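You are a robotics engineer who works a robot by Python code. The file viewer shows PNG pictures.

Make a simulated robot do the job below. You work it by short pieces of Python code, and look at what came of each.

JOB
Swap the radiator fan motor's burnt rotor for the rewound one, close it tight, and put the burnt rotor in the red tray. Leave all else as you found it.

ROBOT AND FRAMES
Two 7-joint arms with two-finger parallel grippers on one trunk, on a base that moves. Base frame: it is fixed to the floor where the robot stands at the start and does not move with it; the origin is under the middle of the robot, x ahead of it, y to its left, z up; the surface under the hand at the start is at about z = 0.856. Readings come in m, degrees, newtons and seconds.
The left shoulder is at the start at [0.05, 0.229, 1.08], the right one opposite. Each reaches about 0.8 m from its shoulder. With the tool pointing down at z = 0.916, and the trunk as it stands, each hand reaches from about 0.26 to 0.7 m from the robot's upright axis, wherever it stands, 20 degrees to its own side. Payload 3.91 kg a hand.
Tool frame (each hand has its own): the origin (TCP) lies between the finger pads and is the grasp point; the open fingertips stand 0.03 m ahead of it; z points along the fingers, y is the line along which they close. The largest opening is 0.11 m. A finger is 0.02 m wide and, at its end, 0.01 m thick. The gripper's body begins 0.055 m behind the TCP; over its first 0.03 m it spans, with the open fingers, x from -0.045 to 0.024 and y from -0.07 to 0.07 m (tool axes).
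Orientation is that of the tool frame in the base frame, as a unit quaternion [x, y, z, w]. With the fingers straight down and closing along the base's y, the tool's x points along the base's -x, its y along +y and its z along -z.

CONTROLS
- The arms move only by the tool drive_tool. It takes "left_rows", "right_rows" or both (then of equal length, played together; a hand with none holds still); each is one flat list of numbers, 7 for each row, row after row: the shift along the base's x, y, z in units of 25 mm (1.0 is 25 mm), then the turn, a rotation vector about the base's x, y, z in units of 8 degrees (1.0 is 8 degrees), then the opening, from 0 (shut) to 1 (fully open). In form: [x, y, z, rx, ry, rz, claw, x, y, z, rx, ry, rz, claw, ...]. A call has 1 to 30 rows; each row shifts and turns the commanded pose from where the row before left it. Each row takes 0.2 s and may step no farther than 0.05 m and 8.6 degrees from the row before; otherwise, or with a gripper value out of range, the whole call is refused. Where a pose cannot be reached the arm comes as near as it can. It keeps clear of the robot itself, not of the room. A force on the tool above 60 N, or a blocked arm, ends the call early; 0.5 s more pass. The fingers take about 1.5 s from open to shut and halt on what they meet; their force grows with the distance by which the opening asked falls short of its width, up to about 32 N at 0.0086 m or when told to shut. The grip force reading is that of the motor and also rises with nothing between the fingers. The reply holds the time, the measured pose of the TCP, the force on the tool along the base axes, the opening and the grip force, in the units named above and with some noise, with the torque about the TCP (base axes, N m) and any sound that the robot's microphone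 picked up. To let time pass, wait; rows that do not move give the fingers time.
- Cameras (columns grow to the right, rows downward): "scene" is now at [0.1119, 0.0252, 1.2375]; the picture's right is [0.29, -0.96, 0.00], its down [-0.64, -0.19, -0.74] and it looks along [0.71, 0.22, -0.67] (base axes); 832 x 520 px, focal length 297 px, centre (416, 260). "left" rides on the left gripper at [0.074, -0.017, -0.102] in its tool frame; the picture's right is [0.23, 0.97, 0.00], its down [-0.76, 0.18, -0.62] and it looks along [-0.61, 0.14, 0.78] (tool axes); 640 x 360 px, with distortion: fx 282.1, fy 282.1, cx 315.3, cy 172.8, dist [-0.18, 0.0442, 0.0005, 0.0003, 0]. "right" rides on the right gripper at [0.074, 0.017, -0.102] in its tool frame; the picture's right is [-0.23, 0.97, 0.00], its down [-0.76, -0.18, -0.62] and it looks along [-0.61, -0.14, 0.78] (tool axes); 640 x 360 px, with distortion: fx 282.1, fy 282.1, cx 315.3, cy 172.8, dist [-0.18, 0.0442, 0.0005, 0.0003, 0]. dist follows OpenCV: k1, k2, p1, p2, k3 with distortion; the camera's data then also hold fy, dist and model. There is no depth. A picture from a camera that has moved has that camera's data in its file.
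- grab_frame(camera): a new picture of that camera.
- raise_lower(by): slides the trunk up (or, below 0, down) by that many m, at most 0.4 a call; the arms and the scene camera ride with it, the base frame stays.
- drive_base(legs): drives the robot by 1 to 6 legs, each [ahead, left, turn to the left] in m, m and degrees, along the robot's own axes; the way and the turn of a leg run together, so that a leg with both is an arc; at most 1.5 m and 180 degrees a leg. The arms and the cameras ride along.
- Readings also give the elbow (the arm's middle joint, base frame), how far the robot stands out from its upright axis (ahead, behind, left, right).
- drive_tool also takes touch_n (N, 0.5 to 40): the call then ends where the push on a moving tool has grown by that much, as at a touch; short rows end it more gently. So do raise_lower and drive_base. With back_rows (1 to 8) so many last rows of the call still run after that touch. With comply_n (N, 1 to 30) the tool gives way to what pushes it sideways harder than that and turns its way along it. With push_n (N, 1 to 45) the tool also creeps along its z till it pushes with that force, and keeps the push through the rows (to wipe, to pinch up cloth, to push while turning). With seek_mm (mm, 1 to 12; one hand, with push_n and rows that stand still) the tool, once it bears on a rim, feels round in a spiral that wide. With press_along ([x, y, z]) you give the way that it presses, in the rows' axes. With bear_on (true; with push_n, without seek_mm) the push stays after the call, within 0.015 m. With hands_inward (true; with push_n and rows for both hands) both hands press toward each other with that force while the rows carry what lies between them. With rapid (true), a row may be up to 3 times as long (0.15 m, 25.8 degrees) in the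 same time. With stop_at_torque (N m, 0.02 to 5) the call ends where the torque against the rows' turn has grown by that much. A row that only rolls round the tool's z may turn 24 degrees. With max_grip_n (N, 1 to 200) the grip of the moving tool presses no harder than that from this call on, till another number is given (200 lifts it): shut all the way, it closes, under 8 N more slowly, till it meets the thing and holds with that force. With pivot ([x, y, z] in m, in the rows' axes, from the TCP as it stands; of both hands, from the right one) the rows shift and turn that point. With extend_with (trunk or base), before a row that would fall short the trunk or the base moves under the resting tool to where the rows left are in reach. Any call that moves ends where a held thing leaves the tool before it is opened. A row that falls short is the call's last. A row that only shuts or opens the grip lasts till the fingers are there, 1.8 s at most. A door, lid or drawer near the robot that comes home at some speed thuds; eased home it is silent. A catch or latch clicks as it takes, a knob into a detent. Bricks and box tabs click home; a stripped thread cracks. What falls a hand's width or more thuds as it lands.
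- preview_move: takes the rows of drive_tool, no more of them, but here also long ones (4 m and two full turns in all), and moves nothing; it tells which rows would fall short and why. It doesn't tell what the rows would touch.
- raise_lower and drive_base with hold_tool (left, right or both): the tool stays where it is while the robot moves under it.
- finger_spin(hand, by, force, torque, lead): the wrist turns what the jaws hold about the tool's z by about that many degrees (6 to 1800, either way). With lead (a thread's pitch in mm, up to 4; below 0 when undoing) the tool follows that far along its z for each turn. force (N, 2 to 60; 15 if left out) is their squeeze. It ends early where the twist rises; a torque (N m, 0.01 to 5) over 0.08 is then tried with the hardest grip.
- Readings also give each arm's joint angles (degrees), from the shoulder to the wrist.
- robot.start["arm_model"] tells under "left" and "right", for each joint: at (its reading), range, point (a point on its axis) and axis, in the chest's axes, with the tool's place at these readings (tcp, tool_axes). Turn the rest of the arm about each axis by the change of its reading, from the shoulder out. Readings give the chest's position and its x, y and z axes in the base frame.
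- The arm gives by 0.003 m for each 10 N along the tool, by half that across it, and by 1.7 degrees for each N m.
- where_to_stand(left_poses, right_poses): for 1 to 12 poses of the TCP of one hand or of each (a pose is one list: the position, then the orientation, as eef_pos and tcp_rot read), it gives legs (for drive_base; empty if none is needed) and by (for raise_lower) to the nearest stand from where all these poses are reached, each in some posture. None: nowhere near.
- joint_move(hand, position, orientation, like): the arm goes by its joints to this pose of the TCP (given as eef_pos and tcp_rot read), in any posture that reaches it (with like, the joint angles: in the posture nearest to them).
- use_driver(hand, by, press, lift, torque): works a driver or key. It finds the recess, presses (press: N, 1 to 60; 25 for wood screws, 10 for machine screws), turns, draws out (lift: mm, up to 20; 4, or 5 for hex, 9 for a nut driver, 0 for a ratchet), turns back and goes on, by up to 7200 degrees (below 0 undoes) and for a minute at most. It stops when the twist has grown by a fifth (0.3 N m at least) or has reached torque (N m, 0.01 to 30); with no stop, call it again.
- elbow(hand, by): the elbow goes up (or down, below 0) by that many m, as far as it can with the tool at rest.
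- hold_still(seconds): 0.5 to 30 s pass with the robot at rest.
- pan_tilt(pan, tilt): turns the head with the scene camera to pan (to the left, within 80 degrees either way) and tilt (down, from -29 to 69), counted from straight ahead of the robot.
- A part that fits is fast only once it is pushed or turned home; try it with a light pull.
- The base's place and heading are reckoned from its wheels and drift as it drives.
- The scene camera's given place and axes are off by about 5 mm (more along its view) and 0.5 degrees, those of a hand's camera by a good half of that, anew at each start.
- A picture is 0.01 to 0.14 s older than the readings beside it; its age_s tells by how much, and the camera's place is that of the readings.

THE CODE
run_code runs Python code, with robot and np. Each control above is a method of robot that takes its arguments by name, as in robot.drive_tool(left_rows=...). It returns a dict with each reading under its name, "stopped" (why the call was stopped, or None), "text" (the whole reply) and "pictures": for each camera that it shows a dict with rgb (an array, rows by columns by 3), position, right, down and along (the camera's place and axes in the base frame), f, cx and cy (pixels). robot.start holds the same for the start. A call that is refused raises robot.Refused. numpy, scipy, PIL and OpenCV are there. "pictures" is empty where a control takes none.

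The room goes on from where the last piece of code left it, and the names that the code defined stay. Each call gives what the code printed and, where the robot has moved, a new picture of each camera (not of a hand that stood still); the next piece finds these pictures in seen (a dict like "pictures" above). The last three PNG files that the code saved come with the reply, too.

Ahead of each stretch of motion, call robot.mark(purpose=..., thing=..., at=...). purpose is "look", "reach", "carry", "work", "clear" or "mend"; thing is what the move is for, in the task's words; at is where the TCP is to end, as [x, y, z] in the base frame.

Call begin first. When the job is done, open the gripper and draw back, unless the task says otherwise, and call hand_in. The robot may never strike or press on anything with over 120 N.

Request:
begin()

```text
The code runs in /workdir/runs/start0.
clock: 0.0
left_eef_pos: [0.4019, 0.2508, 1.0818]
left_tcp_rot: [0.0, 1.0, -0.001, 0.0]
left_ft_force: [0.5, -1.0, 0.6]
left_torque: [0.01, -0.03, -0.01]
left_finger_gap: 0.1101
left_finger_force: 0.1
left_joint angles: [105.5, 53.6, -73.2, 105.3, 108.2, -115.2, 57.2]
left_elbow: [0.2414, 0.4683, 1.1395]
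right_eef_pos: [0.4931, -0.0733, 1.0603]
right_tcp_rot: [0.001, 1.0, 0.0, 0.0]
right_ft_force: [-0.6, 0.7, -0.1]
right_torque: [0.01, -0.01, 0.02]
right_finger_gap: 0.1103
right_finger_force: 0.0
right_joint angles: [99.2, 18.2, -71.6, 78.0, -85.4, 112.5, -117.8]
right_elbow: [0.3458, -0.3114, 1.1349]
trunk travel left (down, up): [-0.3, 0.203]
robot x, y, heading: [-0.0008, 0.0034, -0.0]
stands out: [0.538, 0.295, 0.535, 0.378]
chest position: [0.0004, -0.0005, 1.0792]
chest axes: [[1.0, 0.0, 0.0], [0.0, 1.0, 0.0], [0.0, 0.0, 1.0]]
head pan, tilt: [16.9, 41.9]
at 0 s; pictures: scene, right, left
```

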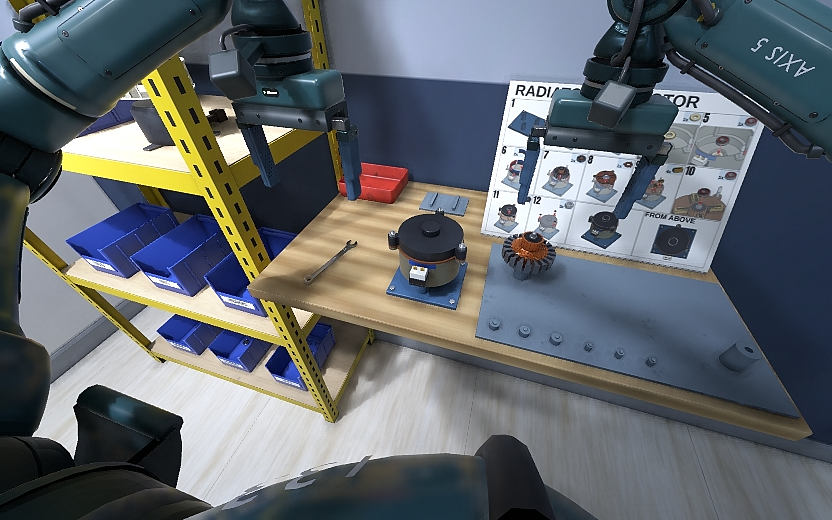

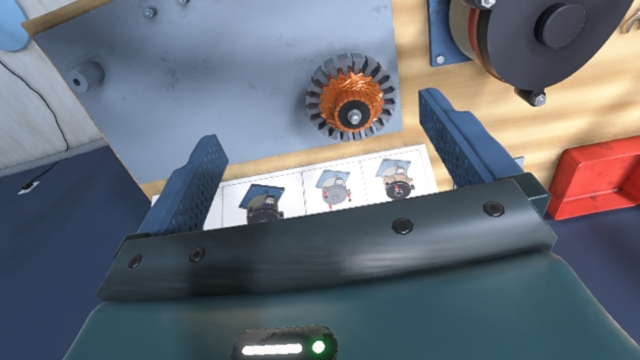

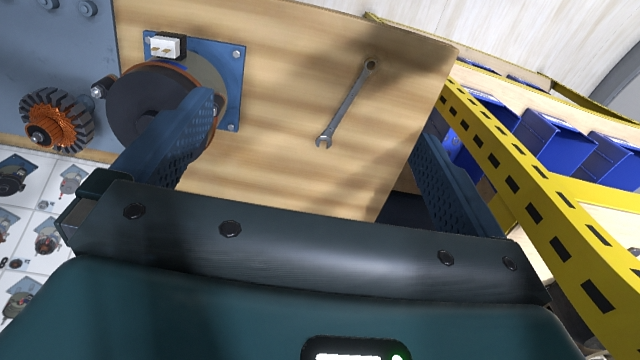

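```python
from PIL import Image
import cv2, json
print(robot.start.keys())
P=robot.start['pictures']
for k,v in P.items():
    print(k,{a:(b if a!='rgb' else b.shape) for a,b in v.items()})
print(robot.start['arm_model'])
def crop(img,box,s,name):
    im=Image.fromarray(img).crop(box)
    im=im.resize((int(im.width*s),int(im.height*s)),Image.LANCZOS)
    im.save(name)
crop(P['scene']['rgb'],(470,70,780,290),4,'a.png')
crop(P['scene']['rgb'],(290,150,580,330),4.5,'b.png')
crop(P['scene']['rgb'],(460,230,820,430),3.5,'c.png')
```

```text
dict_keys(['stopped', 'text', 'clock', 'left_eef_pos', 'left_tcp_rot', 'left_ft_force', 'left_torque', 'left_finger_gap', 'left_finger_force', 'left_joint angles', 'left_elbow', 'right_eef_pos', 'right_tcp_rot', 'right_ft_force', 'right_torque', 'right_finger_gap', 'right_finger_force', 'right_joint angles', 'right_elbow', 'trunk travel left (down, up)', 'robot x, y, heading', 'stands out', 'chest position', 'chest axes', 'head pan, tilt', 'pictures', 'arm_model'])
scene {'position': array([0.1119, 0.0252, 1.2375]), 'right': array([ 0.2911, -0.9567,  0.    ]), 'down': array([-0.6383, -0.1942, -0.7449]), 'along': array([ 0.7126,  0.2168, -0.6672]), 'f': 297.0, 'cx': 416.0, 'cy': 260.0, 'age_s': 0.034, 'rgb': (520, 832, 3)}
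right {'position': array([ 0.4189, -0.0555,  1.1629]), 'right': array([ 2.284e-01,  9.736e-01, -2.000e-04]), 'down': array([ 0.762 , -0.1786,  0.6225]), 'along': array([ 0.606 , -0.1423, -0.7827]), 'f': 282.1, 'cx': 315.3, 'cy': 172.8, 'fy': 282.1, 'dist': array([-0.18  ,  0.0442,  0.0005,  0.0003,  0.    ]), 'model': 'radial', 'age_s': 0.021, 'rgb': (360, 640, 3)}
left {'position': array([0.3275, 0.2337, 1.1874]), 'right': array([-2.265e-01,  9.739e-01,  7.000e-04]), 'down': array([0.7625, 0.1769, 0.6223]), 'along': array([ 0.6059,  0.1415, -0.7828]), 'f': 282.1, 'cx': 315.3, 'cy': 172.8, 'fy': 282.1, 'dist': array([-0.18  ,  0.0442,  0.0005,  0.0003,  0.    ]), 'model': 'radial', 'age_s': 0.044, 'rgb': (360, 640, 3)}
{'left': {'at': [105.54, 53.57, -73.18, 105.28, 108.16, -115.17, 57.23], 'range': [[-66.0, 170.0], [-23.0, 147.0], [-147.0, 147.0], [2.0, 144.0], [-164.0, 164.0], [-115.0, 115.0], [-172.0, 172.0]], 'point': [[0.05, 0.1646, 0.0], [0.05, 0.229, 0.0], [0.1032, 0.3038, 0.0148], [0.2406, 0.4671, 0.059], [0.3022, 0.4066, 0.1055], [0.4023, 0.2515, 0.1925], [0.4023, 0.2514, 0.1375]], 'axis': [[0.0, -1.0, 0.0], [-0.2679, 0.0, 0.9634], [-0.5721, -0.8046, -0.1591], [0.4808, -0.1718, -0.8598], [-0.4903, 0.7603, -0.4261], [-0.8406, -0.5416, 0.0007], [0.0001, 0.0012, 1.0]], 'slides': [False, False, False, False, False, False, False], 'tcp': [0.4022, 0.2513, 0.0025], 'tool_axes': [[-1.0, -0.0004, 0.0001], [-0.0004, 1.0, -0.0012], [-0.0001, -0.0012, -1.0]]}, 'right': {'at': [99.19, 18.23, -71.59, 78.02, -85.41, 112.52, -117.81], 'range': [[-66.0, 170.0], [-23.0, 147.0], [-147.0, 147.0], [2.0, 144.0], [-164.0, 164.0], [-115.0, 115.0], [-172.0, 172.0]], 'point': [[0.05, -0.1646, 0.0], [0.05, -0.229, 0.0], [0.1372, -0.2581, 0.0141], [0.3455, -0.3079, 0.0542], [0.4043, -0.2394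, 0.0924], [0.4924, -0.0728, 0.1705], [0.4924, -0.0728, 0.1155]], 'axis': [[0.0, -1.0, 0.0], [0.1597, 0.0, -0.9872], [0.9376, -0.3128, 0.1517], [-0.2491, -0.2999, 0.9209], [0.4319, 0.8166, 0.3828], [-0.884, 0.4675, 0.0], [-0.0001, -0.0002, -1.0]], 'slides': [False, False, False, False, False, False, False], 'tcp': [0.4924, -0.0728, -0.0195], 'tool_axes': [[-1.0, 0.0011, 0.0001], [0.0011, 1.0, -0.0002], [-0.0001, -0.0002, -1.0]]}}
at 0 s; pictures: a.png, b.png, c.png
```

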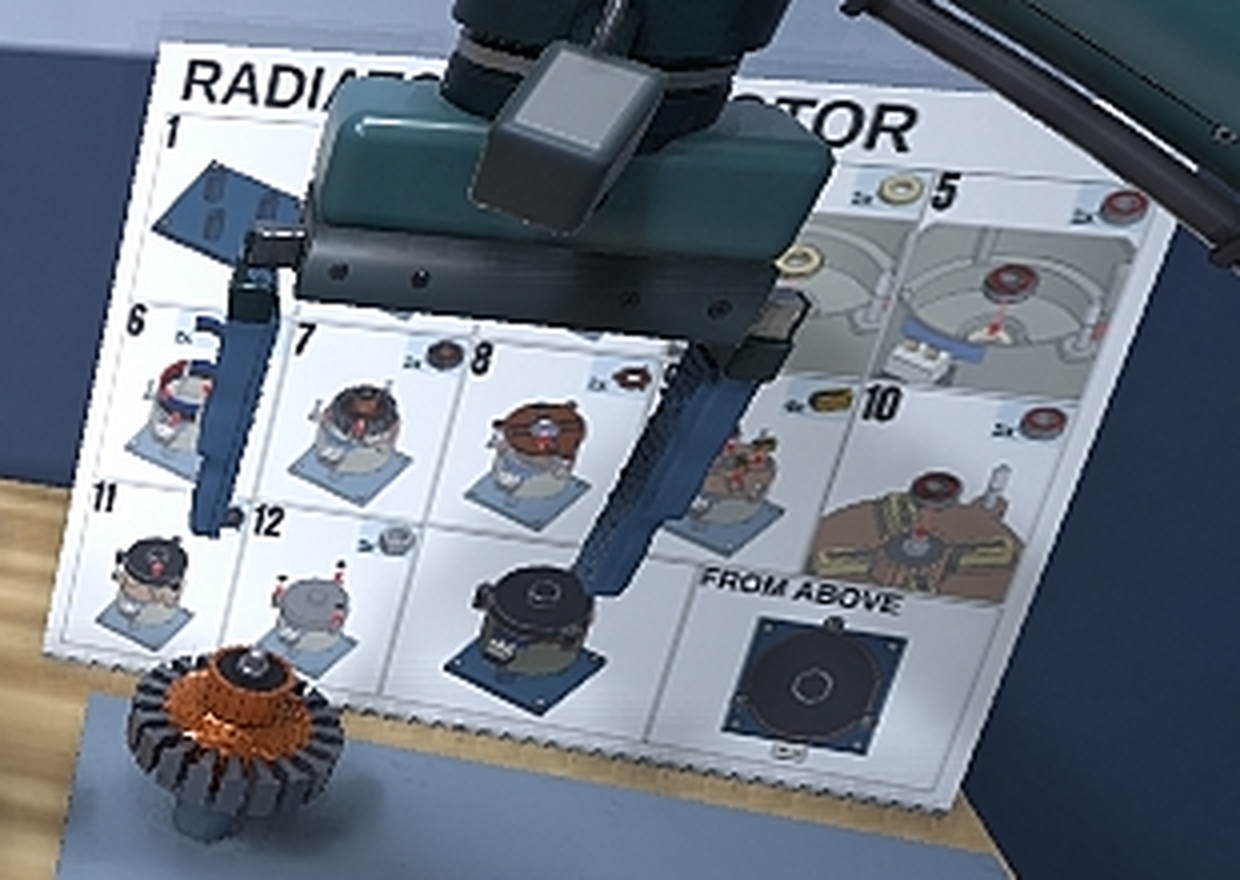

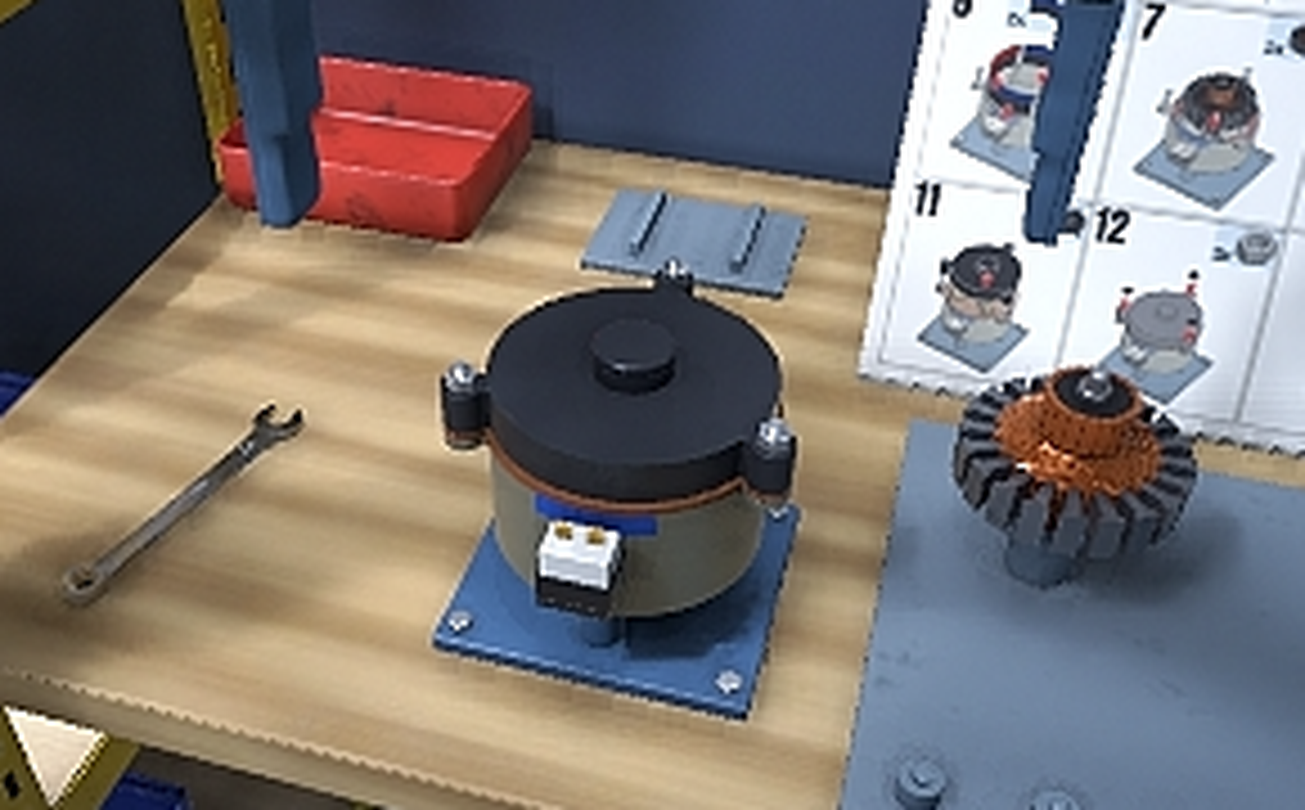

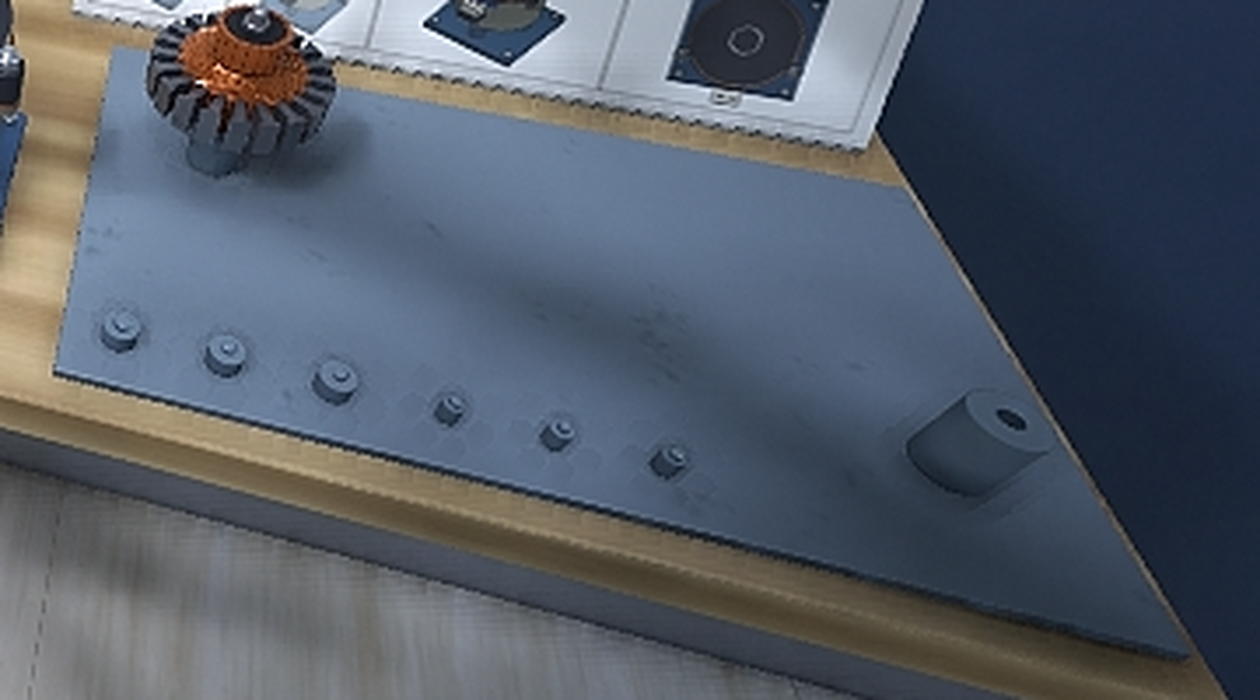

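```python
from scipy.spatial.transform import Rotation as Rot
def ray(c,u,v):
    if 'dist' in c and c.get('dist') is not None:
        K=np.array([[c['f'],0,c['cx']],[0,c.get('fy',c['f']),c['cy']],[0,0,1]])
        p=cv2.undistortPointsIter(np.array([[[u,v]]],float),K,np.array(c['dist'],float),None,None,(cv2.TERM_CRITERIA_COUNT|cv2.TERM_CRITERIA_EPS,100,1e-9))[0,0]
        x,y=p
    else:
        x=(u-c['cx'])/c['f'];y=(v-c['cy'])/c['f']
    d=np.array(c['along'])+x*np.array(c['right'])+y*np.array(c['down'])
    return np.array(c['position']),d/np.linalg.norm(d)
def onz(c,u,v,z):
    o,d=ray(c,u,v);return o+d*(z-o[2])/d[2]
def proj(c,p):
    p=np.atleast_2d(np.array(p,float))-np.array(c['position'])
    x=p@np.array(c['right']);y=p@np.array(c['down']);z=p@np.array(c['along'])
    x=x/z;y=y/z
    if 'dist' in c and c.get('dist') is not None:
        k1,k2,p1,p2,k3=c['dist'];r2=x*x+y*y
        f=1+k1*r2+k2*r2**2+k3*r2**3
        x,y=x*f+2*p1*x*y+p2*(r2+2*x*x),y*f+p1*(r2+2*y*y)+2*p2*x*y
    return np.stack([c['cx']+c['f']*x,c['cy']+c.get('fy',c['f'])*y],-1).squeeze()
def tri(obs):
    A=np.zeros((3,3));b=np.zeros(3)
    for c,u,v in obs:
        o,d=ray(c,u,v);M=np.eye(3)-np.outer(d,d);A+=M;b+=M@o
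    p=np.linalg.solve(A,b)
    return p,[np.round(proj(c,p)-[u,v],1) for c,u,v in obs]
def avg(cam,n=8):
    fr=[robot.grab_frame(camera=cam) for i in range(n)]
    cs=[f['pictures'][cam] for f in fr]
    c=dict(cs[-1]);c['rgb']=np.mean([x['rgb'].astype(float) for x in cs],0).round().astype(np.uint8)
    for k in ['position','right','down','along']: c[k]=np.mean([x[k] for x in cs],0)
    return c
def zoom(c,box,s,name,pts=None,grid=10,gamma=1.0):
    img=c['rgb'] if isinstance(c,dict) else c
    x0,y0,x1,y1=[int(b) for b in box]
    x0=max(x0,0);y0=max(y0,0);x1=min(x1,img.shape[1]);y1=min(y1,img.shape[0])
    a=img[y0:y1,x0:x1]
    if gamma!=1.0: a=(255*(a/255.)**gamma).astype(np.uint8)
    a=cv2.resize(a,None,fx=s,fy=s,interpolation=cv2.INTER_CUBIC).copy()
    if grid:
        for x in range((x0//grid+1)*grid,x1,grid):
            X=int((x-x0+.5)*s);cv2.line(a,(X,0),(X,8),(255,255,0),1)
            if (x//grid)%2==0: cv2.putText(a,str(x),(X-12,22),0,0.4,(255,255,0),1)
        for y in range((y0//grid+1)*grid,y1,grid):
            Y=int((y-y0+.5)*s);cv2.line(a,(0,Y),(8,Y),(255,255,0),1)
            if (y//grid)%2==0: cv2.putText(a,str(y),(10,Y+4),0,0.4,(255,255,0),1)
    if pts is not None:
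        for p in np.atleast_2d(pts):
            cv2.circle(a,(int(round((p[0]-x0+.5)*s)),int(round((p[1]-y0+.5)*s))),1,(0,255,0),-1)
    Image.fromarray(a).save(name)
S0=avg('scene');L0=avg('left');R0=avg('right')
zoom(S0,(375,195,485,315),9,'a.png')
zoom(L0,(0,0,260,190),5,'b.png')
zoom(R0,(280,0,640,240),3.6,'c.png')
```

```text
at 0 s; pictures: a.png, b.png, c.png
```

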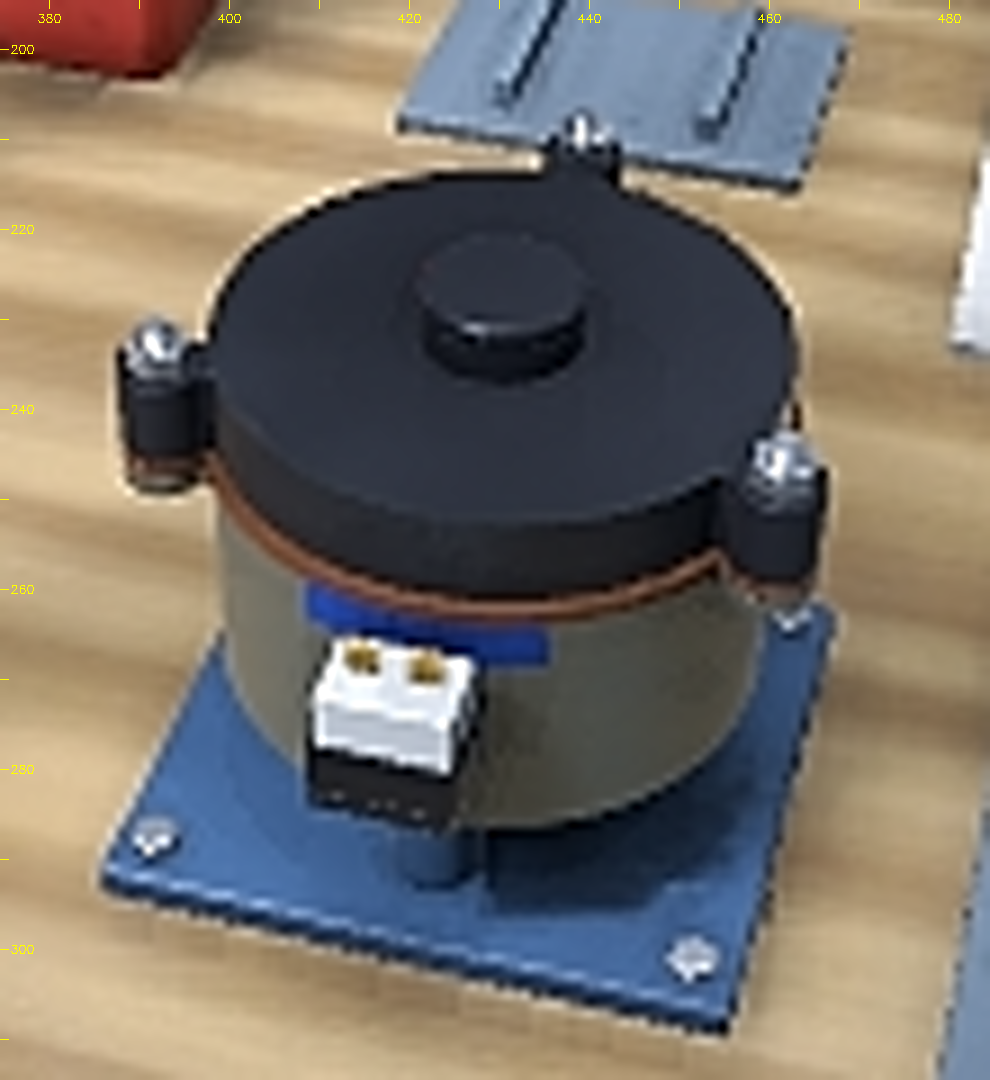

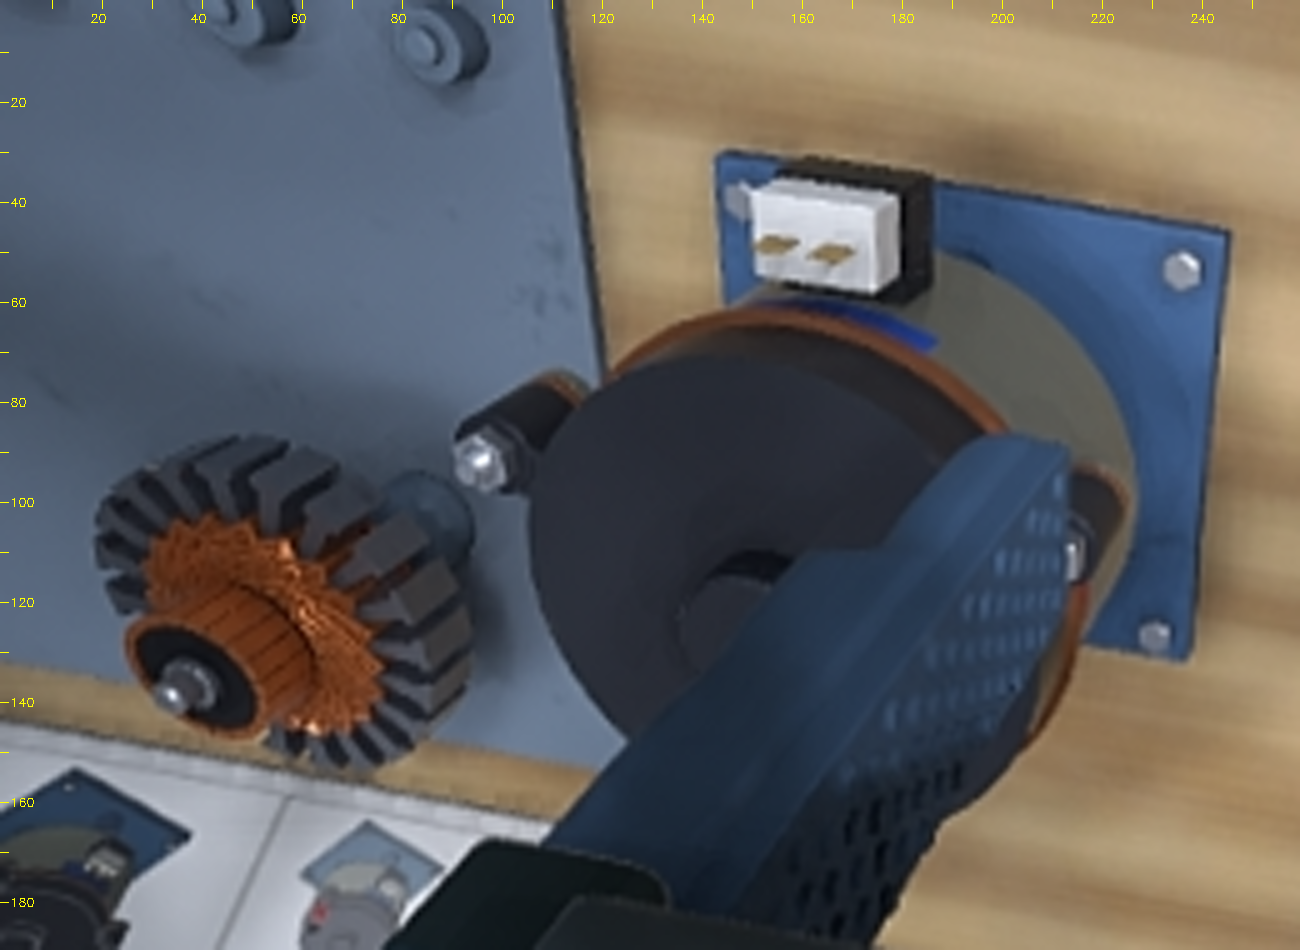

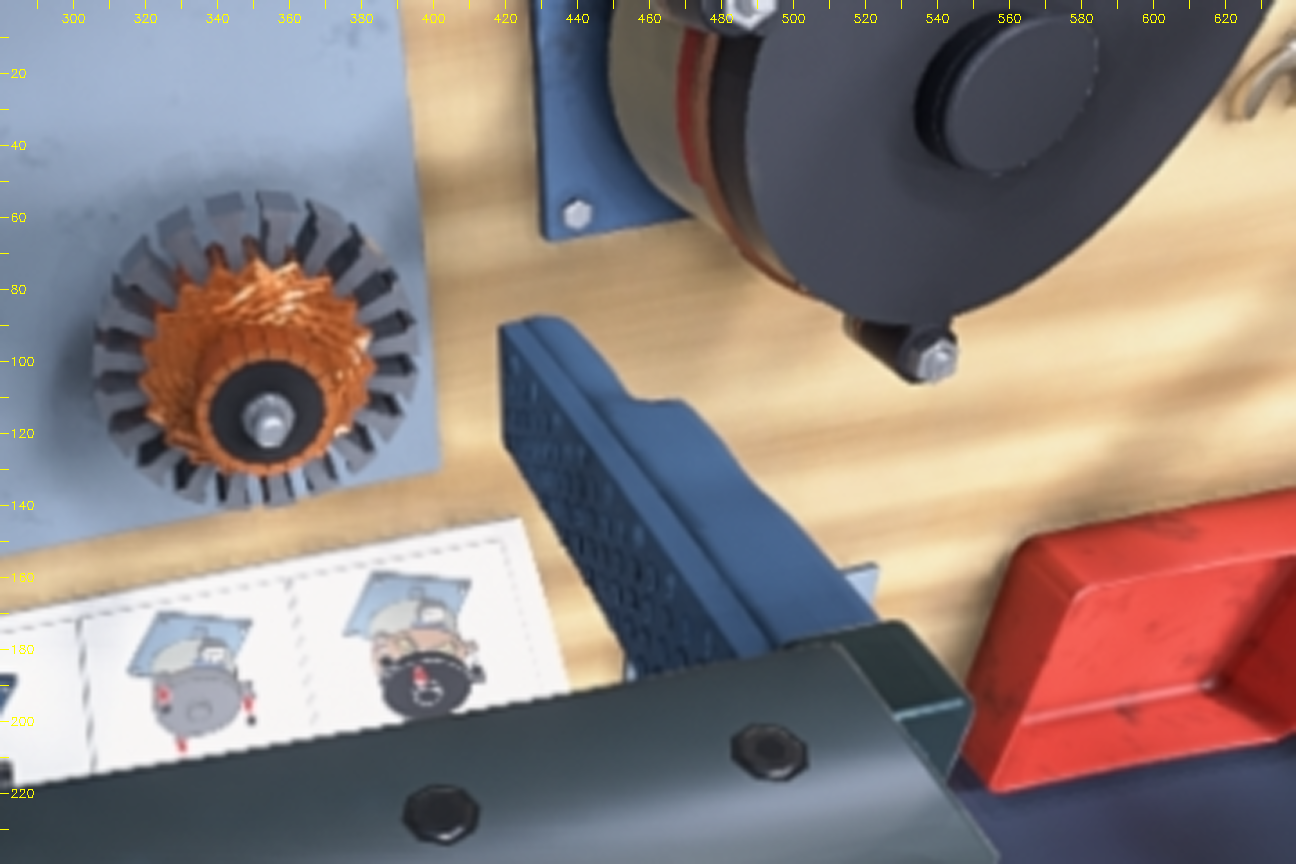

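```python
np.set_printoptions(precision=4,suppress=True)
print('nutR(front right)',tri([(S0,461.5,244.5),(L0,94.5,92),(R0,489,0)]))
print('nutB(back)',tri([(S0,439.3,208.5),(R0,540,99.5)]))
print('nutL',tri([(S0,391.5,232),(L0,213,111)]))
print('knob',tri([(S0,430.2,226),(R0,563.5,26.5)]))
print('rotor tip',tri([(S0,533.2,235.2),(L0,33.5,138.8),(R0,354.5,118.5)]))
print('bolt FL',tri([(S0,391.5,287),(L0,236,53.5)]))
print('bolt FR',tri([(S0,451.3,300.8),(L0,147,39.5)]))
print('bolt BR',tri([(S0,462,262.5),(R0,440,59)]))
print('peg1',tri([(S0,494.5,323),(L0,84,8.5)]))
for n,(u,v) in dict(p1=(494.5,323.5),p2=(525,330.5),p3=(557,337.5),p4=(589.5,345.5),p5=(620.5,352),p6=(653,360.5)).items(): print(n,onz(S0,u,v,0.872))
print('post',onz(S0,748.5,349.5,0.90),onz(S0,735,362,0.86))
for n,(u,v) in dict(trayFR=(392,203),trayFL=(341,196),railFL=(418.5,208),railFR=(463.5,215),railBR=(469,197.5),railBL=(427.5,192),sp1=(309,279),sp2=(352,243),bFL=(475.5,337),bFR=(799,418),bBL=(492,243.5),bBR=(718,283),shL=(481,233),shR=(706,272),tFL=(248,293),tFR=(811,433)).items(): print(n,onz(S0,u,v,0.856))
zoom(S0,(480,75,780,280),4.4,'a.png',grid=0)
zoom(S0,(650,90,770,230),9,'b.png',grid=0)
zoom(L0,(290,40,400,170),8,'c.png')
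```

```text
nutR(front right) (array([0.4546, 0.0568, 0.9646]), [array([2.2, 0.7]), array([1.8, 1.4]), array([ 3.4, -2.3])])
nutB(back) (array([0.5424, 0.1133, 0.9618]), [array([0.6, 1.1]), array([2.3, 1.3])])
nutL (array([0.4535, 0.1693, 0.9642]), [array([-0.4,  0.4]), array([-0.7,  0.7])])
knob (array([0.4816, 0.1137, 0.9671]), [array([0.5, 0.8]), array([2.1, 0.7])])
rotor tip (array([ 0.532 , -0.0469,  0.9521]), [array([ 2.6, -1.2]), array([ 2.5, -0.9]), array([ 2. , -1.6])])
bolt FL (array([0.4287, 0.1654, 0.8676]), [array([-0.3,  0.2]), array([-0.4,  0.3])])
bolt FR (array([0.4279, 0.0615, 0.8695]), [array([ 0.2, -0.2]), array([ 0.4, -0.3])])
bolt BR (array([0.5303, 0.0605, 0.8612]), [array([1. , 0.9]), array([2.1, 0.6])])
peg1 (array([ 0.4026, -0.0096,  0.8722]), [array([ 0.5, -0.5]), array([ 0.7, -0.7])])
p1 [ 0.4007 -0.0091  0.872 ]
p2 [ 0.4011 -0.0529  0.872 ]
p3 [ 0.4022 -0.097   0.872 ]
p4 [ 0.4016 -0.1398  0.872 ]
p5 [ 0.4031 -0.1792  0.872 ]
p6 [ 0.4017 -0.2183  0.872 ]
post [ 0.4322 -0.3203  0.9   ] [ 0.4416 -0.3337  0.86  ]
trayFR [0.7025 0.2664 0.856 ]
trayFL [0.6967 0.4018 0.856 ]
railFL [0.6995 0.1977 0.856 ]
railFR [0.7009 0.0894 0.856 ]
railBR [0.7837 0.0902 0.856 ]
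railBL [0.7802 0.1974 0.856 ]
sp1 [0.4144 0.3182 0.856 ]
sp2 [0.5312 0.2903 0.856 ]
bFL [0.3804 0.014  0.856 ]
bFR [ 0.3804 -0.3767  0.856 ]
bBL [0.6133 0.0147 0.856 ]
bBR [ 0.6167 -0.3806  0.856 ]
shL [0.6429 0.0412 0.856 ]
shR [ 0.6432 -0.3716  0.856 ]
tFL [0.3546 0.3998 0.856 ]
tFR [ 0.3641 -0.3797  0.856 ]
at 0 s; pictures: a.png, b.png, c.png
```

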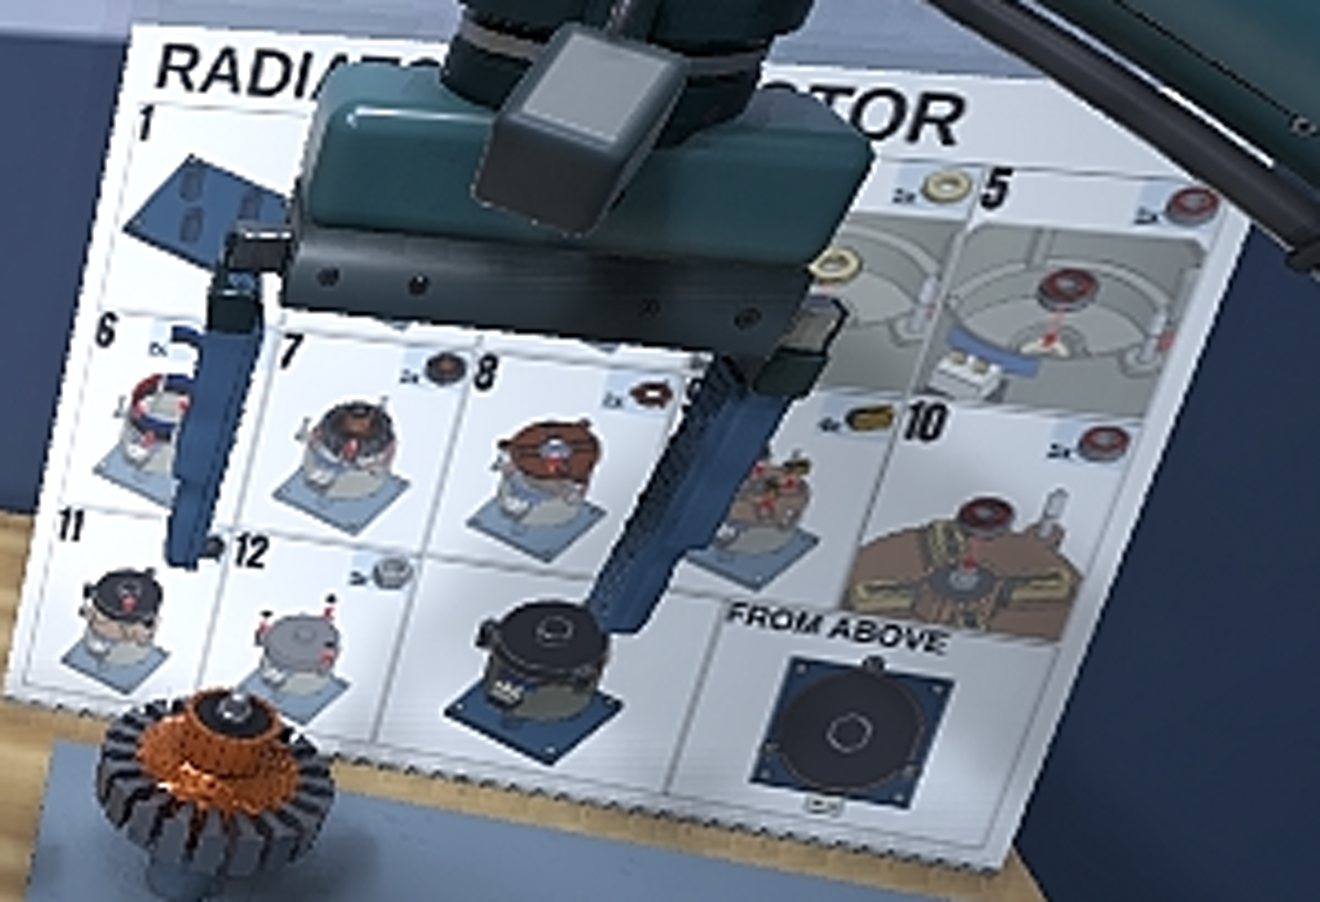

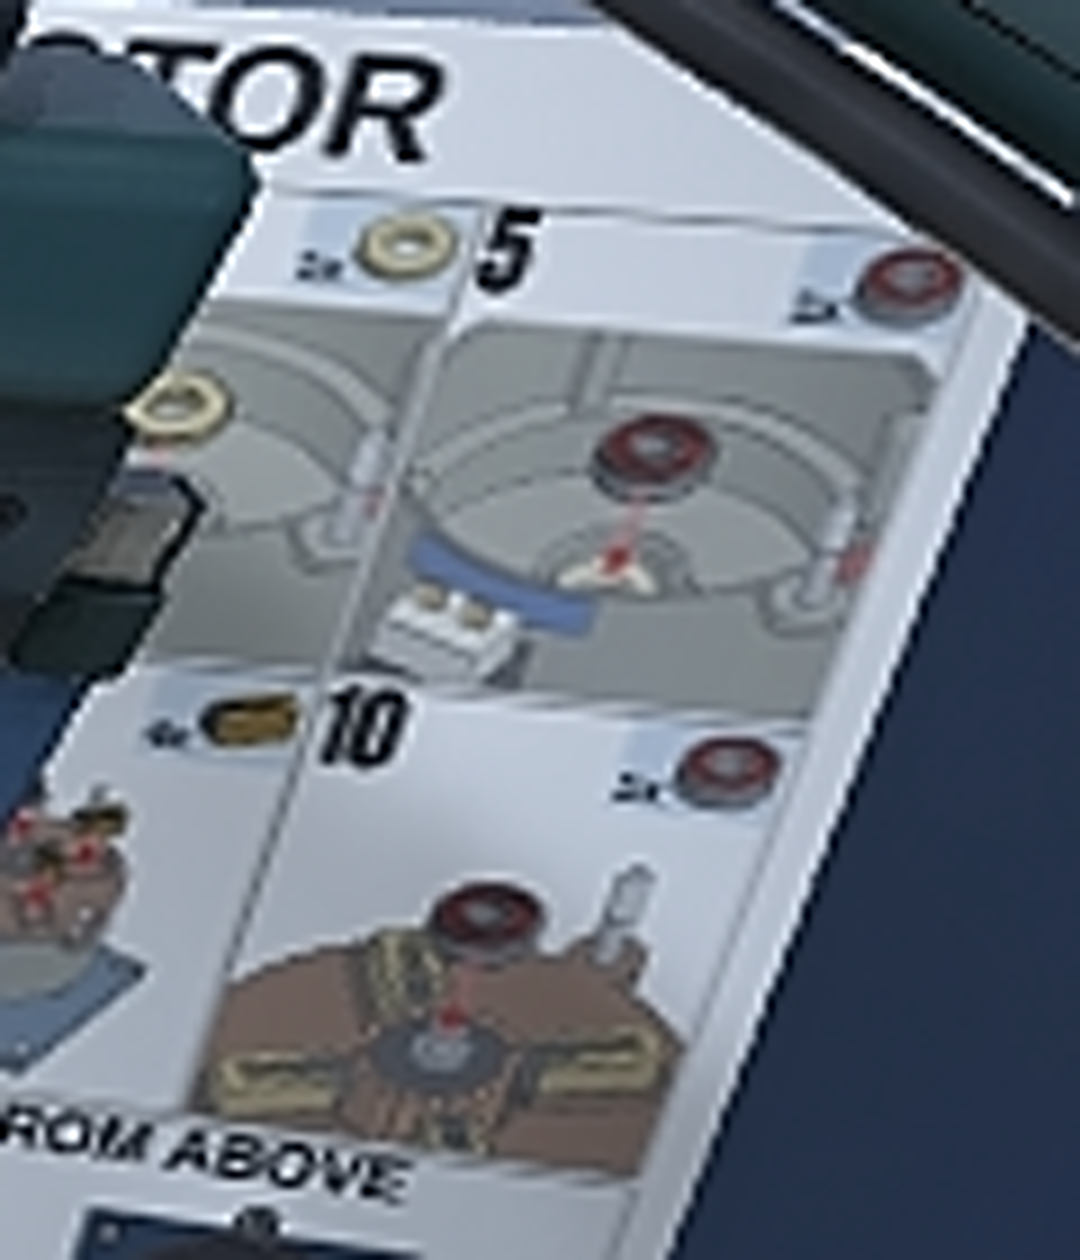

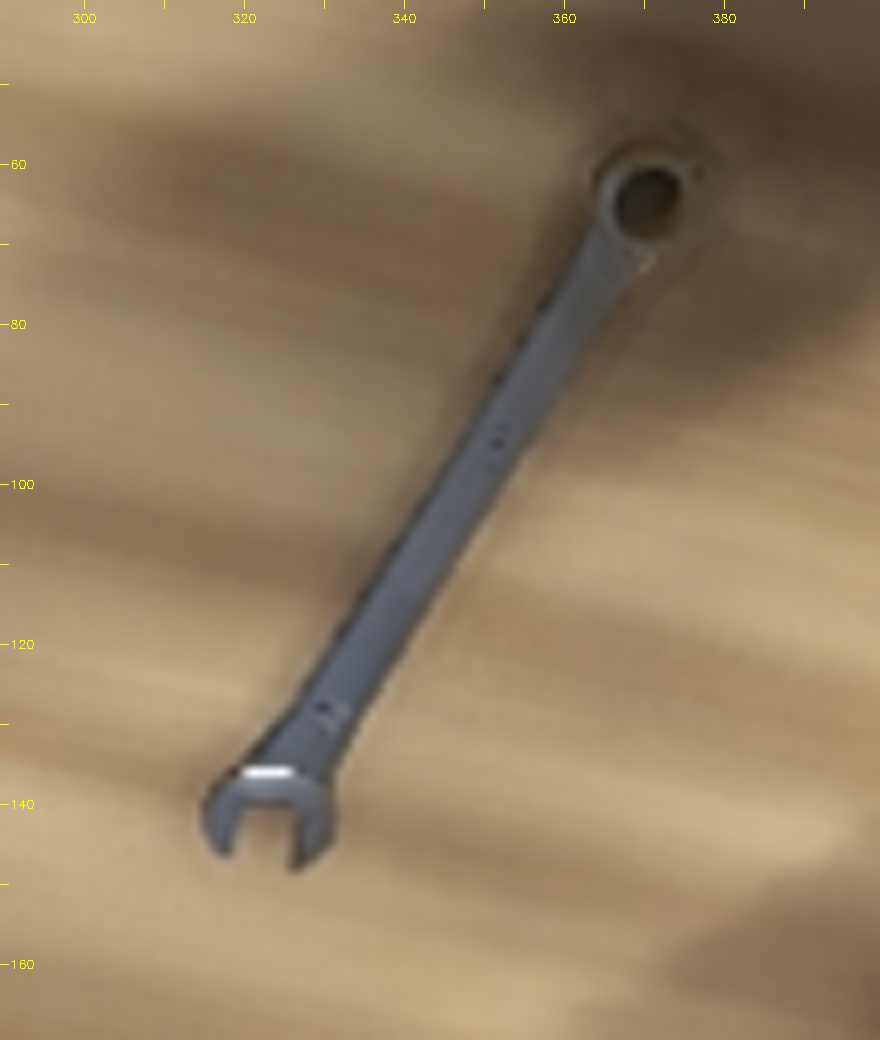

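```python
def state(n=6,cam='scene'):
    fr=[robot.grab_frame(camera=cam) for i in range(n)]
    return fr
fr=state(8,'right')
print(fr[0].keys()); print(fr[0]['text'])
print(np.array([f['pictures']['right']['position'] for f in fr]))
print(np.array([f['pictures']['right']['along'] for f in fr]))
if 'right_eef_pos' in fr[0]:
    print(np.array([f['right_eef_pos']+f['right_tcp_rot'] for f in fr]))
st=robot.start
for h,c in (('right',R0),('left',L0)):
    p=np.array(st[h+'_eef_pos']);R=Rot.from_quat(st[h+'_tcp_rot'])
    pts=[p+R.apply([x,y,0.03]) for x in(-0.01,0.01) for y in(-0.065,-0.055,0.055,0.065)]
    uv=proj(c,pts);print(h,uv)
    print(R.inv().apply(c['position']-p),R.inv().apply([c['right'],c['down'],c['along']]))
    zoom(c,(150,60,500,220),3.7,h+'.png',pts=uv)
```

```text
dict_keys(['stopped', 'text', 'taken', 'pictures'])
taken
[[ 0.4189 -0.0555  1.1629]
 [ 0.4189 -0.0555  1.1629]
 [ 0.4189 -0.0555  1.1629]
 [ 0.4189 -0.0555  1.1629]
 [ 0.4189 -0.0555  1.1629]
 [ 0.4189 -0.0555  1.1629]
 [ 0.4189 -0.0555  1.1629]
 [ 0.4189 -0.0555  1.1629]]
[[ 0.606  -0.1423 -0.7827]
 [ 0.606  -0.1423 -0.7827]
 [ 0.606  -0.1423 -0.7827]
 [ 0.606  -0.1423 -0.7827]
 [ 0.606  -0.1423 -0.7827]
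 [ 0.606  -0.1423 -0.7827]
 [ 0.606  -0.1423 -0.7827]
 [ 0.606  -0.1423 -0.7827]]
right [[213.7791 166.717 ]
 [228.5889 163.6472]
 [416.9617 127.1312]
 [434.7241 123.9318]
 [198.9629 139.4087]
 [214.4783 135.6623]
 [415.9112  93.4928]
 [434.9845  90.1196]]
[ 0.0742  0.0177 -0.1026] [[-0.2265  0.9741  0.0002]
 [-0.7624 -0.1771 -0.6225]
 [-0.6063 -0.1411  0.7827]]
left [[196.5174 121.5912]
 [213.9937 124.715 ]
 [399.6688 160.6373]
 [414.3368 163.6856]
 [196.3638  88.1943]
 [215.1011  91.4836]
 [413.4057 132.8548]
 [428.771  136.5605]]
[ 0.0744 -0.0173 -0.1056] [[ 0.2265  0.9739 -0.0026]
 [-0.7625  0.1757 -0.6227]
 [-0.6059  0.1431  0.7825]]
at 0 s; pictures: right.png, left.png
```

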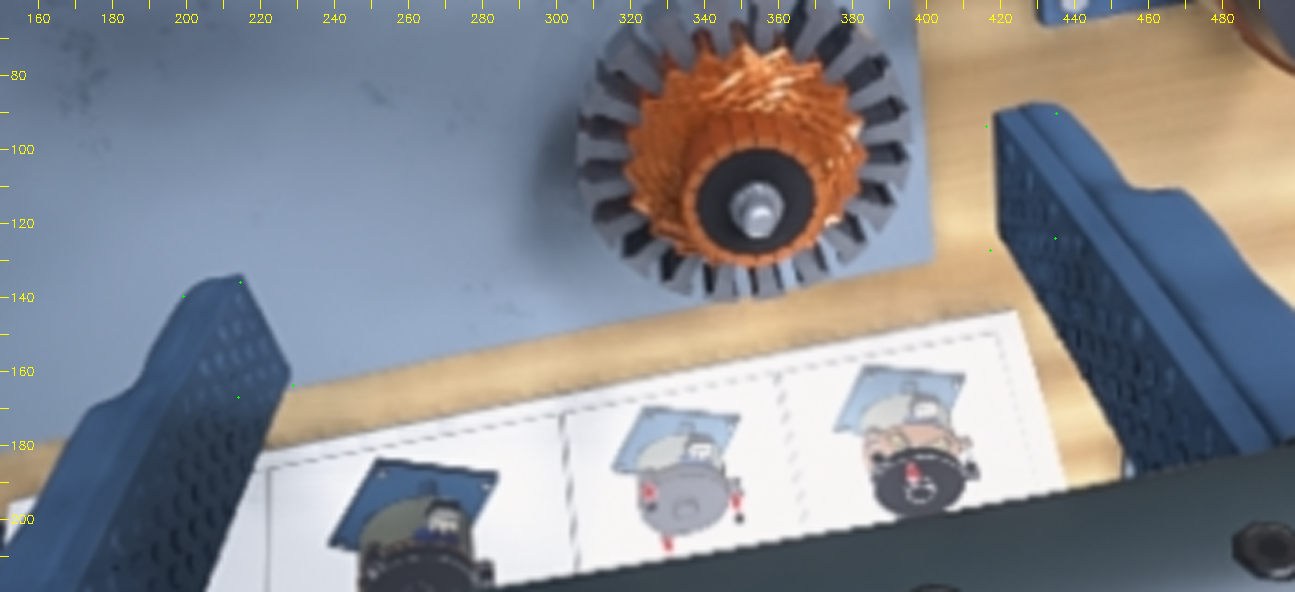

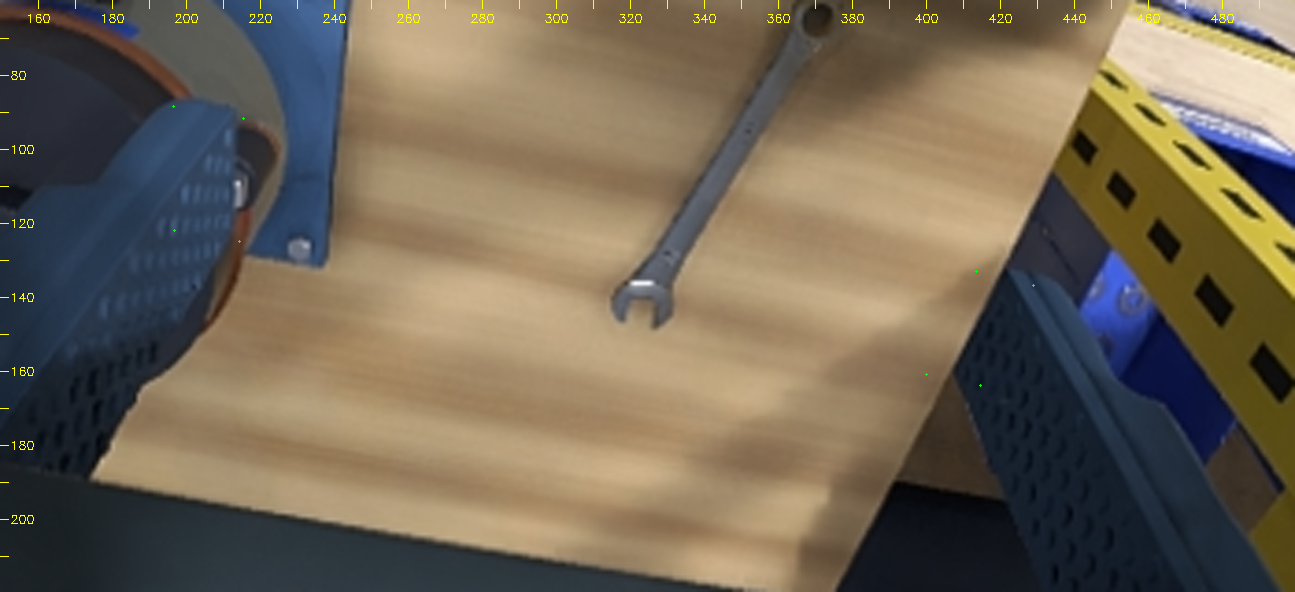

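```python
from scipy.spatial.transform import Slerp
DOWN=Rot.from_quat([0,1,0,0])
def RZ(a): return Rot.from_euler('z',a,degrees=True)*DOWN
def camRt(c):
    M=np.array([c['right'],c['down'],c['along']]).T
    return Rot.from_matrix(M),np.array(c['position'])
MS={'left':[],'right':[]}
last=robot.start
def note_mount(r):
    for h in('left','right'):
        if h in r.get('pictures',{}) and h+'_eef_pos' in r:
            Rc,tc=camRt(r['pictures'][h]);R=Rot.from_quat(r[h+'_tcp_rot']);p=np.array(r[h+'_eef_pos'])
            MS[h].append((R.inv().apply(tc-p),R.inv()*Rc))
note_mount(robot.start)
def mount(h):
    return np.mean([m[0] for m in MS[h]],0),Rot.concatenate([m[1] for m in MS[h]]).mean()
def pose_from(c,h):
    t,Rm=mount(h);Rc,tc=camRt(c);R=Rc*Rm.inv();return tc-R.apply(t),R
def pose(h):
    return pose_from(robot.grab_frame(camera=h)['pictures'][h],h)
def yaw(R):
    return (R*DOWN.inv()).as_euler('zyx',degrees=True)
GR={'left':1.0,'right':1.0}
def path_rows(p0,R0_,g0,wps,vmax=0.03,wmax=7.5,nmin=2,ease=True):
    # wps: list of (pos,rot,open); a smooth path through them
    Ps=[np.array(p0,float)];Rs=[R0_];Gs=[g0]
    for p,R,g in wps:
        Ps.append(np.array(p,float));Rs.append(R if R is not None else Rs[-1]);Gs.append(g if g is not None else Gs[-1])
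    L=[max(np.linalg.norm(Ps[i+1]-Ps[i])/vmax,np.degrees((Rs[i+1]*Rs[i].inv()).magnitude())/wmax,1e-3) for i in range(len(wps))]
    T=np.r_[0,np.cumsum(L)]
    n=max(nmin,int(np.ceil(T[-1]))+(1 if ease else 0))
    w=np.ones(n)
    if ease and n>=3: w[0]=0.55;w[-1]=0.45
    s=np.r_[0,np.cumsum(w)]/w.sum()*T[-1];s[-1]=T[-1]
    sl=Slerp(T,Rot.concatenate(Rs));Ps=np.array(Ps)
    rows=[];pp=Ps[0];Rp=Rs[0]
    for t in s[1:]:
        p=np.array([np.interp(t,T,Ps[:,k]) for k in range(3)]);R=sl(t);g=np.interp(t,T,Gs)
        rows.append(list((p-pp)/0.025)+list(np.degrees((R*Rp.inv()).as_rotvec())/8)+[float(np.clip(g,0,1))]);pp=p;Rp=R
    return rows,Gs[-1]
def show(r,hs):
    s='t=%.1f stop=%s'%(r['clock'],r['stopped'])
    for h in hs:
        s+=' | %s p=%s ypr=%s F=%s T=%s gap=%.4f gf=%.1f'%(h,r[h+'_eef_pos'],np.round(yaw(Rot.from_quat(r[h+'_tcp_rot'])),1),r[h+'_ft_force'],r[h+'_torque'],r[h+'_finger_gap'],r[h+'_finger_force'])
    print(s)
    known=('clock','left_','right_','trunk travel','robot x','stands out','chest','head pan')
    ex=[l for l in r['text'].split('\n') if not l.startswith(known)]
    if ex: print('   >>',' / '.join(ex))
def drive(rows,**kw):
    global last
    n=max(len(v) for v in rows.values())
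    for h in rows:
        while len(rows[h])<n: rows[h].append([0]*6+[rows[h][-1][6]])
    for i in range(0,n,30):
        a={h+'_rows':[float(x) for row in v[i:i+30] for x in row] for h,v in rows.items()}
        r=robot.drive_tool(**a,**kw);last=r;note_mount(r)
        for h in rows: GR[h]=rows[h][min(i+29,n-1)][6]
        show(r,list(rows))
        if r['stopped']: break
    return r
def go(h,wps,vmax=0.03,wmax=7.5,nmin=2,ease=True,still=0,**kw):
    p,R=pose(h)
    rows,g=path_rows(p,R,GR[h],wps,vmax,wmax,nmin,ease)
    rows+=[[0]*6+[g]]*still
    return drive({h:rows},**kw)
def prev(h,wps):
    p,R=pose(h)
    rows,g=path_rows(p,R,GR[h],wps,0.08,20,1,False)
    r=robot.preview_move(**{h+'_rows':[float(x) for row in rows for x in row]});print(r['text'])
V={'S0':S0,'L0':L0,'R0':R0}
prev('right',[([0.4546,0.0568,1.025],RZ(0),0.3)])
robot.mark(purpose='reach',thing='front right cover nut',at=[0.4546,0.0568,1.025])
r=go('right',[([0.4546,0.0568,1.025],RZ(0),0.3)])
print(r['text'])
V['R1']=avg('right');V['S1']=avg('scene');V['L1']=avg('left')
zoom(V['R1'],(220,0,520,220),4.3,'a.png')
zoom(V['S1'],(480,75,780,280),4.4,'b.png',grid=0)
```

```text
every row is in reach
t=1.7 stop=None | right p=[0.4534, 0.0594, 1.026] ypr=[-0.1  0.2 -0.1] F=[-0.5, -0.1, 0.8] T=[0.0, -0.02, 0.01] gap=0.0334 gf=0.1
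   >> right joints allow a turn about the tool's z of: [310.0, -60.0]
clock: 1.7
left_eef_pos: [0.402, 0.2507, 1.0818]
left_tcp_rot: [0.0, 1.0, -0.001, 0.0]
left_ft_force: [-0.7, 0.5, 0.1]
left_torque: [-0.01, 0.0, 0.05]
left_finger_gap: 0.1101
left_finger_force: 0.0
left_joint angles: [105.6, 53.5, -73.2, 105.3, 108.2, -115.2, 57.2]
left_elbow: [0.2414, 0.4683, 1.1395]
right_eef_pos: [0.4534, 0.0594, 1.026]
right_tcp_rot: [0.001, 1.0, -0.001, -0.002]
right_ft_force: [-0.5, -0.1, 0.8]
right_torque: [0.0, -0.02, 0.01]
right_finger_gap: 0.0334
right_finger_force: 0.1
right_joint angles: [105.2, 1.9, -85.2, 73.2, -76.6, 99.3, -106.9]
right_elbow: [0.3493, -0.2191, 1.1621]
right joints allow a turn about the tool's z of: [310.0, -60.0]
trunk travel left (down, up): [-0.3, 0.203]
robot x, y, heading: [-0.0008, 0.0034, -0.0]
stands out: [0.499, 0.295, 0.535, 0.295]
chest position: [0.0004, -0.0005, 1.079]
chest axes: [[1.0, 0.0, 0.0], [0.0, 1.0, 0.0], [0.0, 0.0, 1.0]]
head pan, tilt: [16.9, 41.9]
at 2 s; pictures: scene, right, a.png, b.png
```

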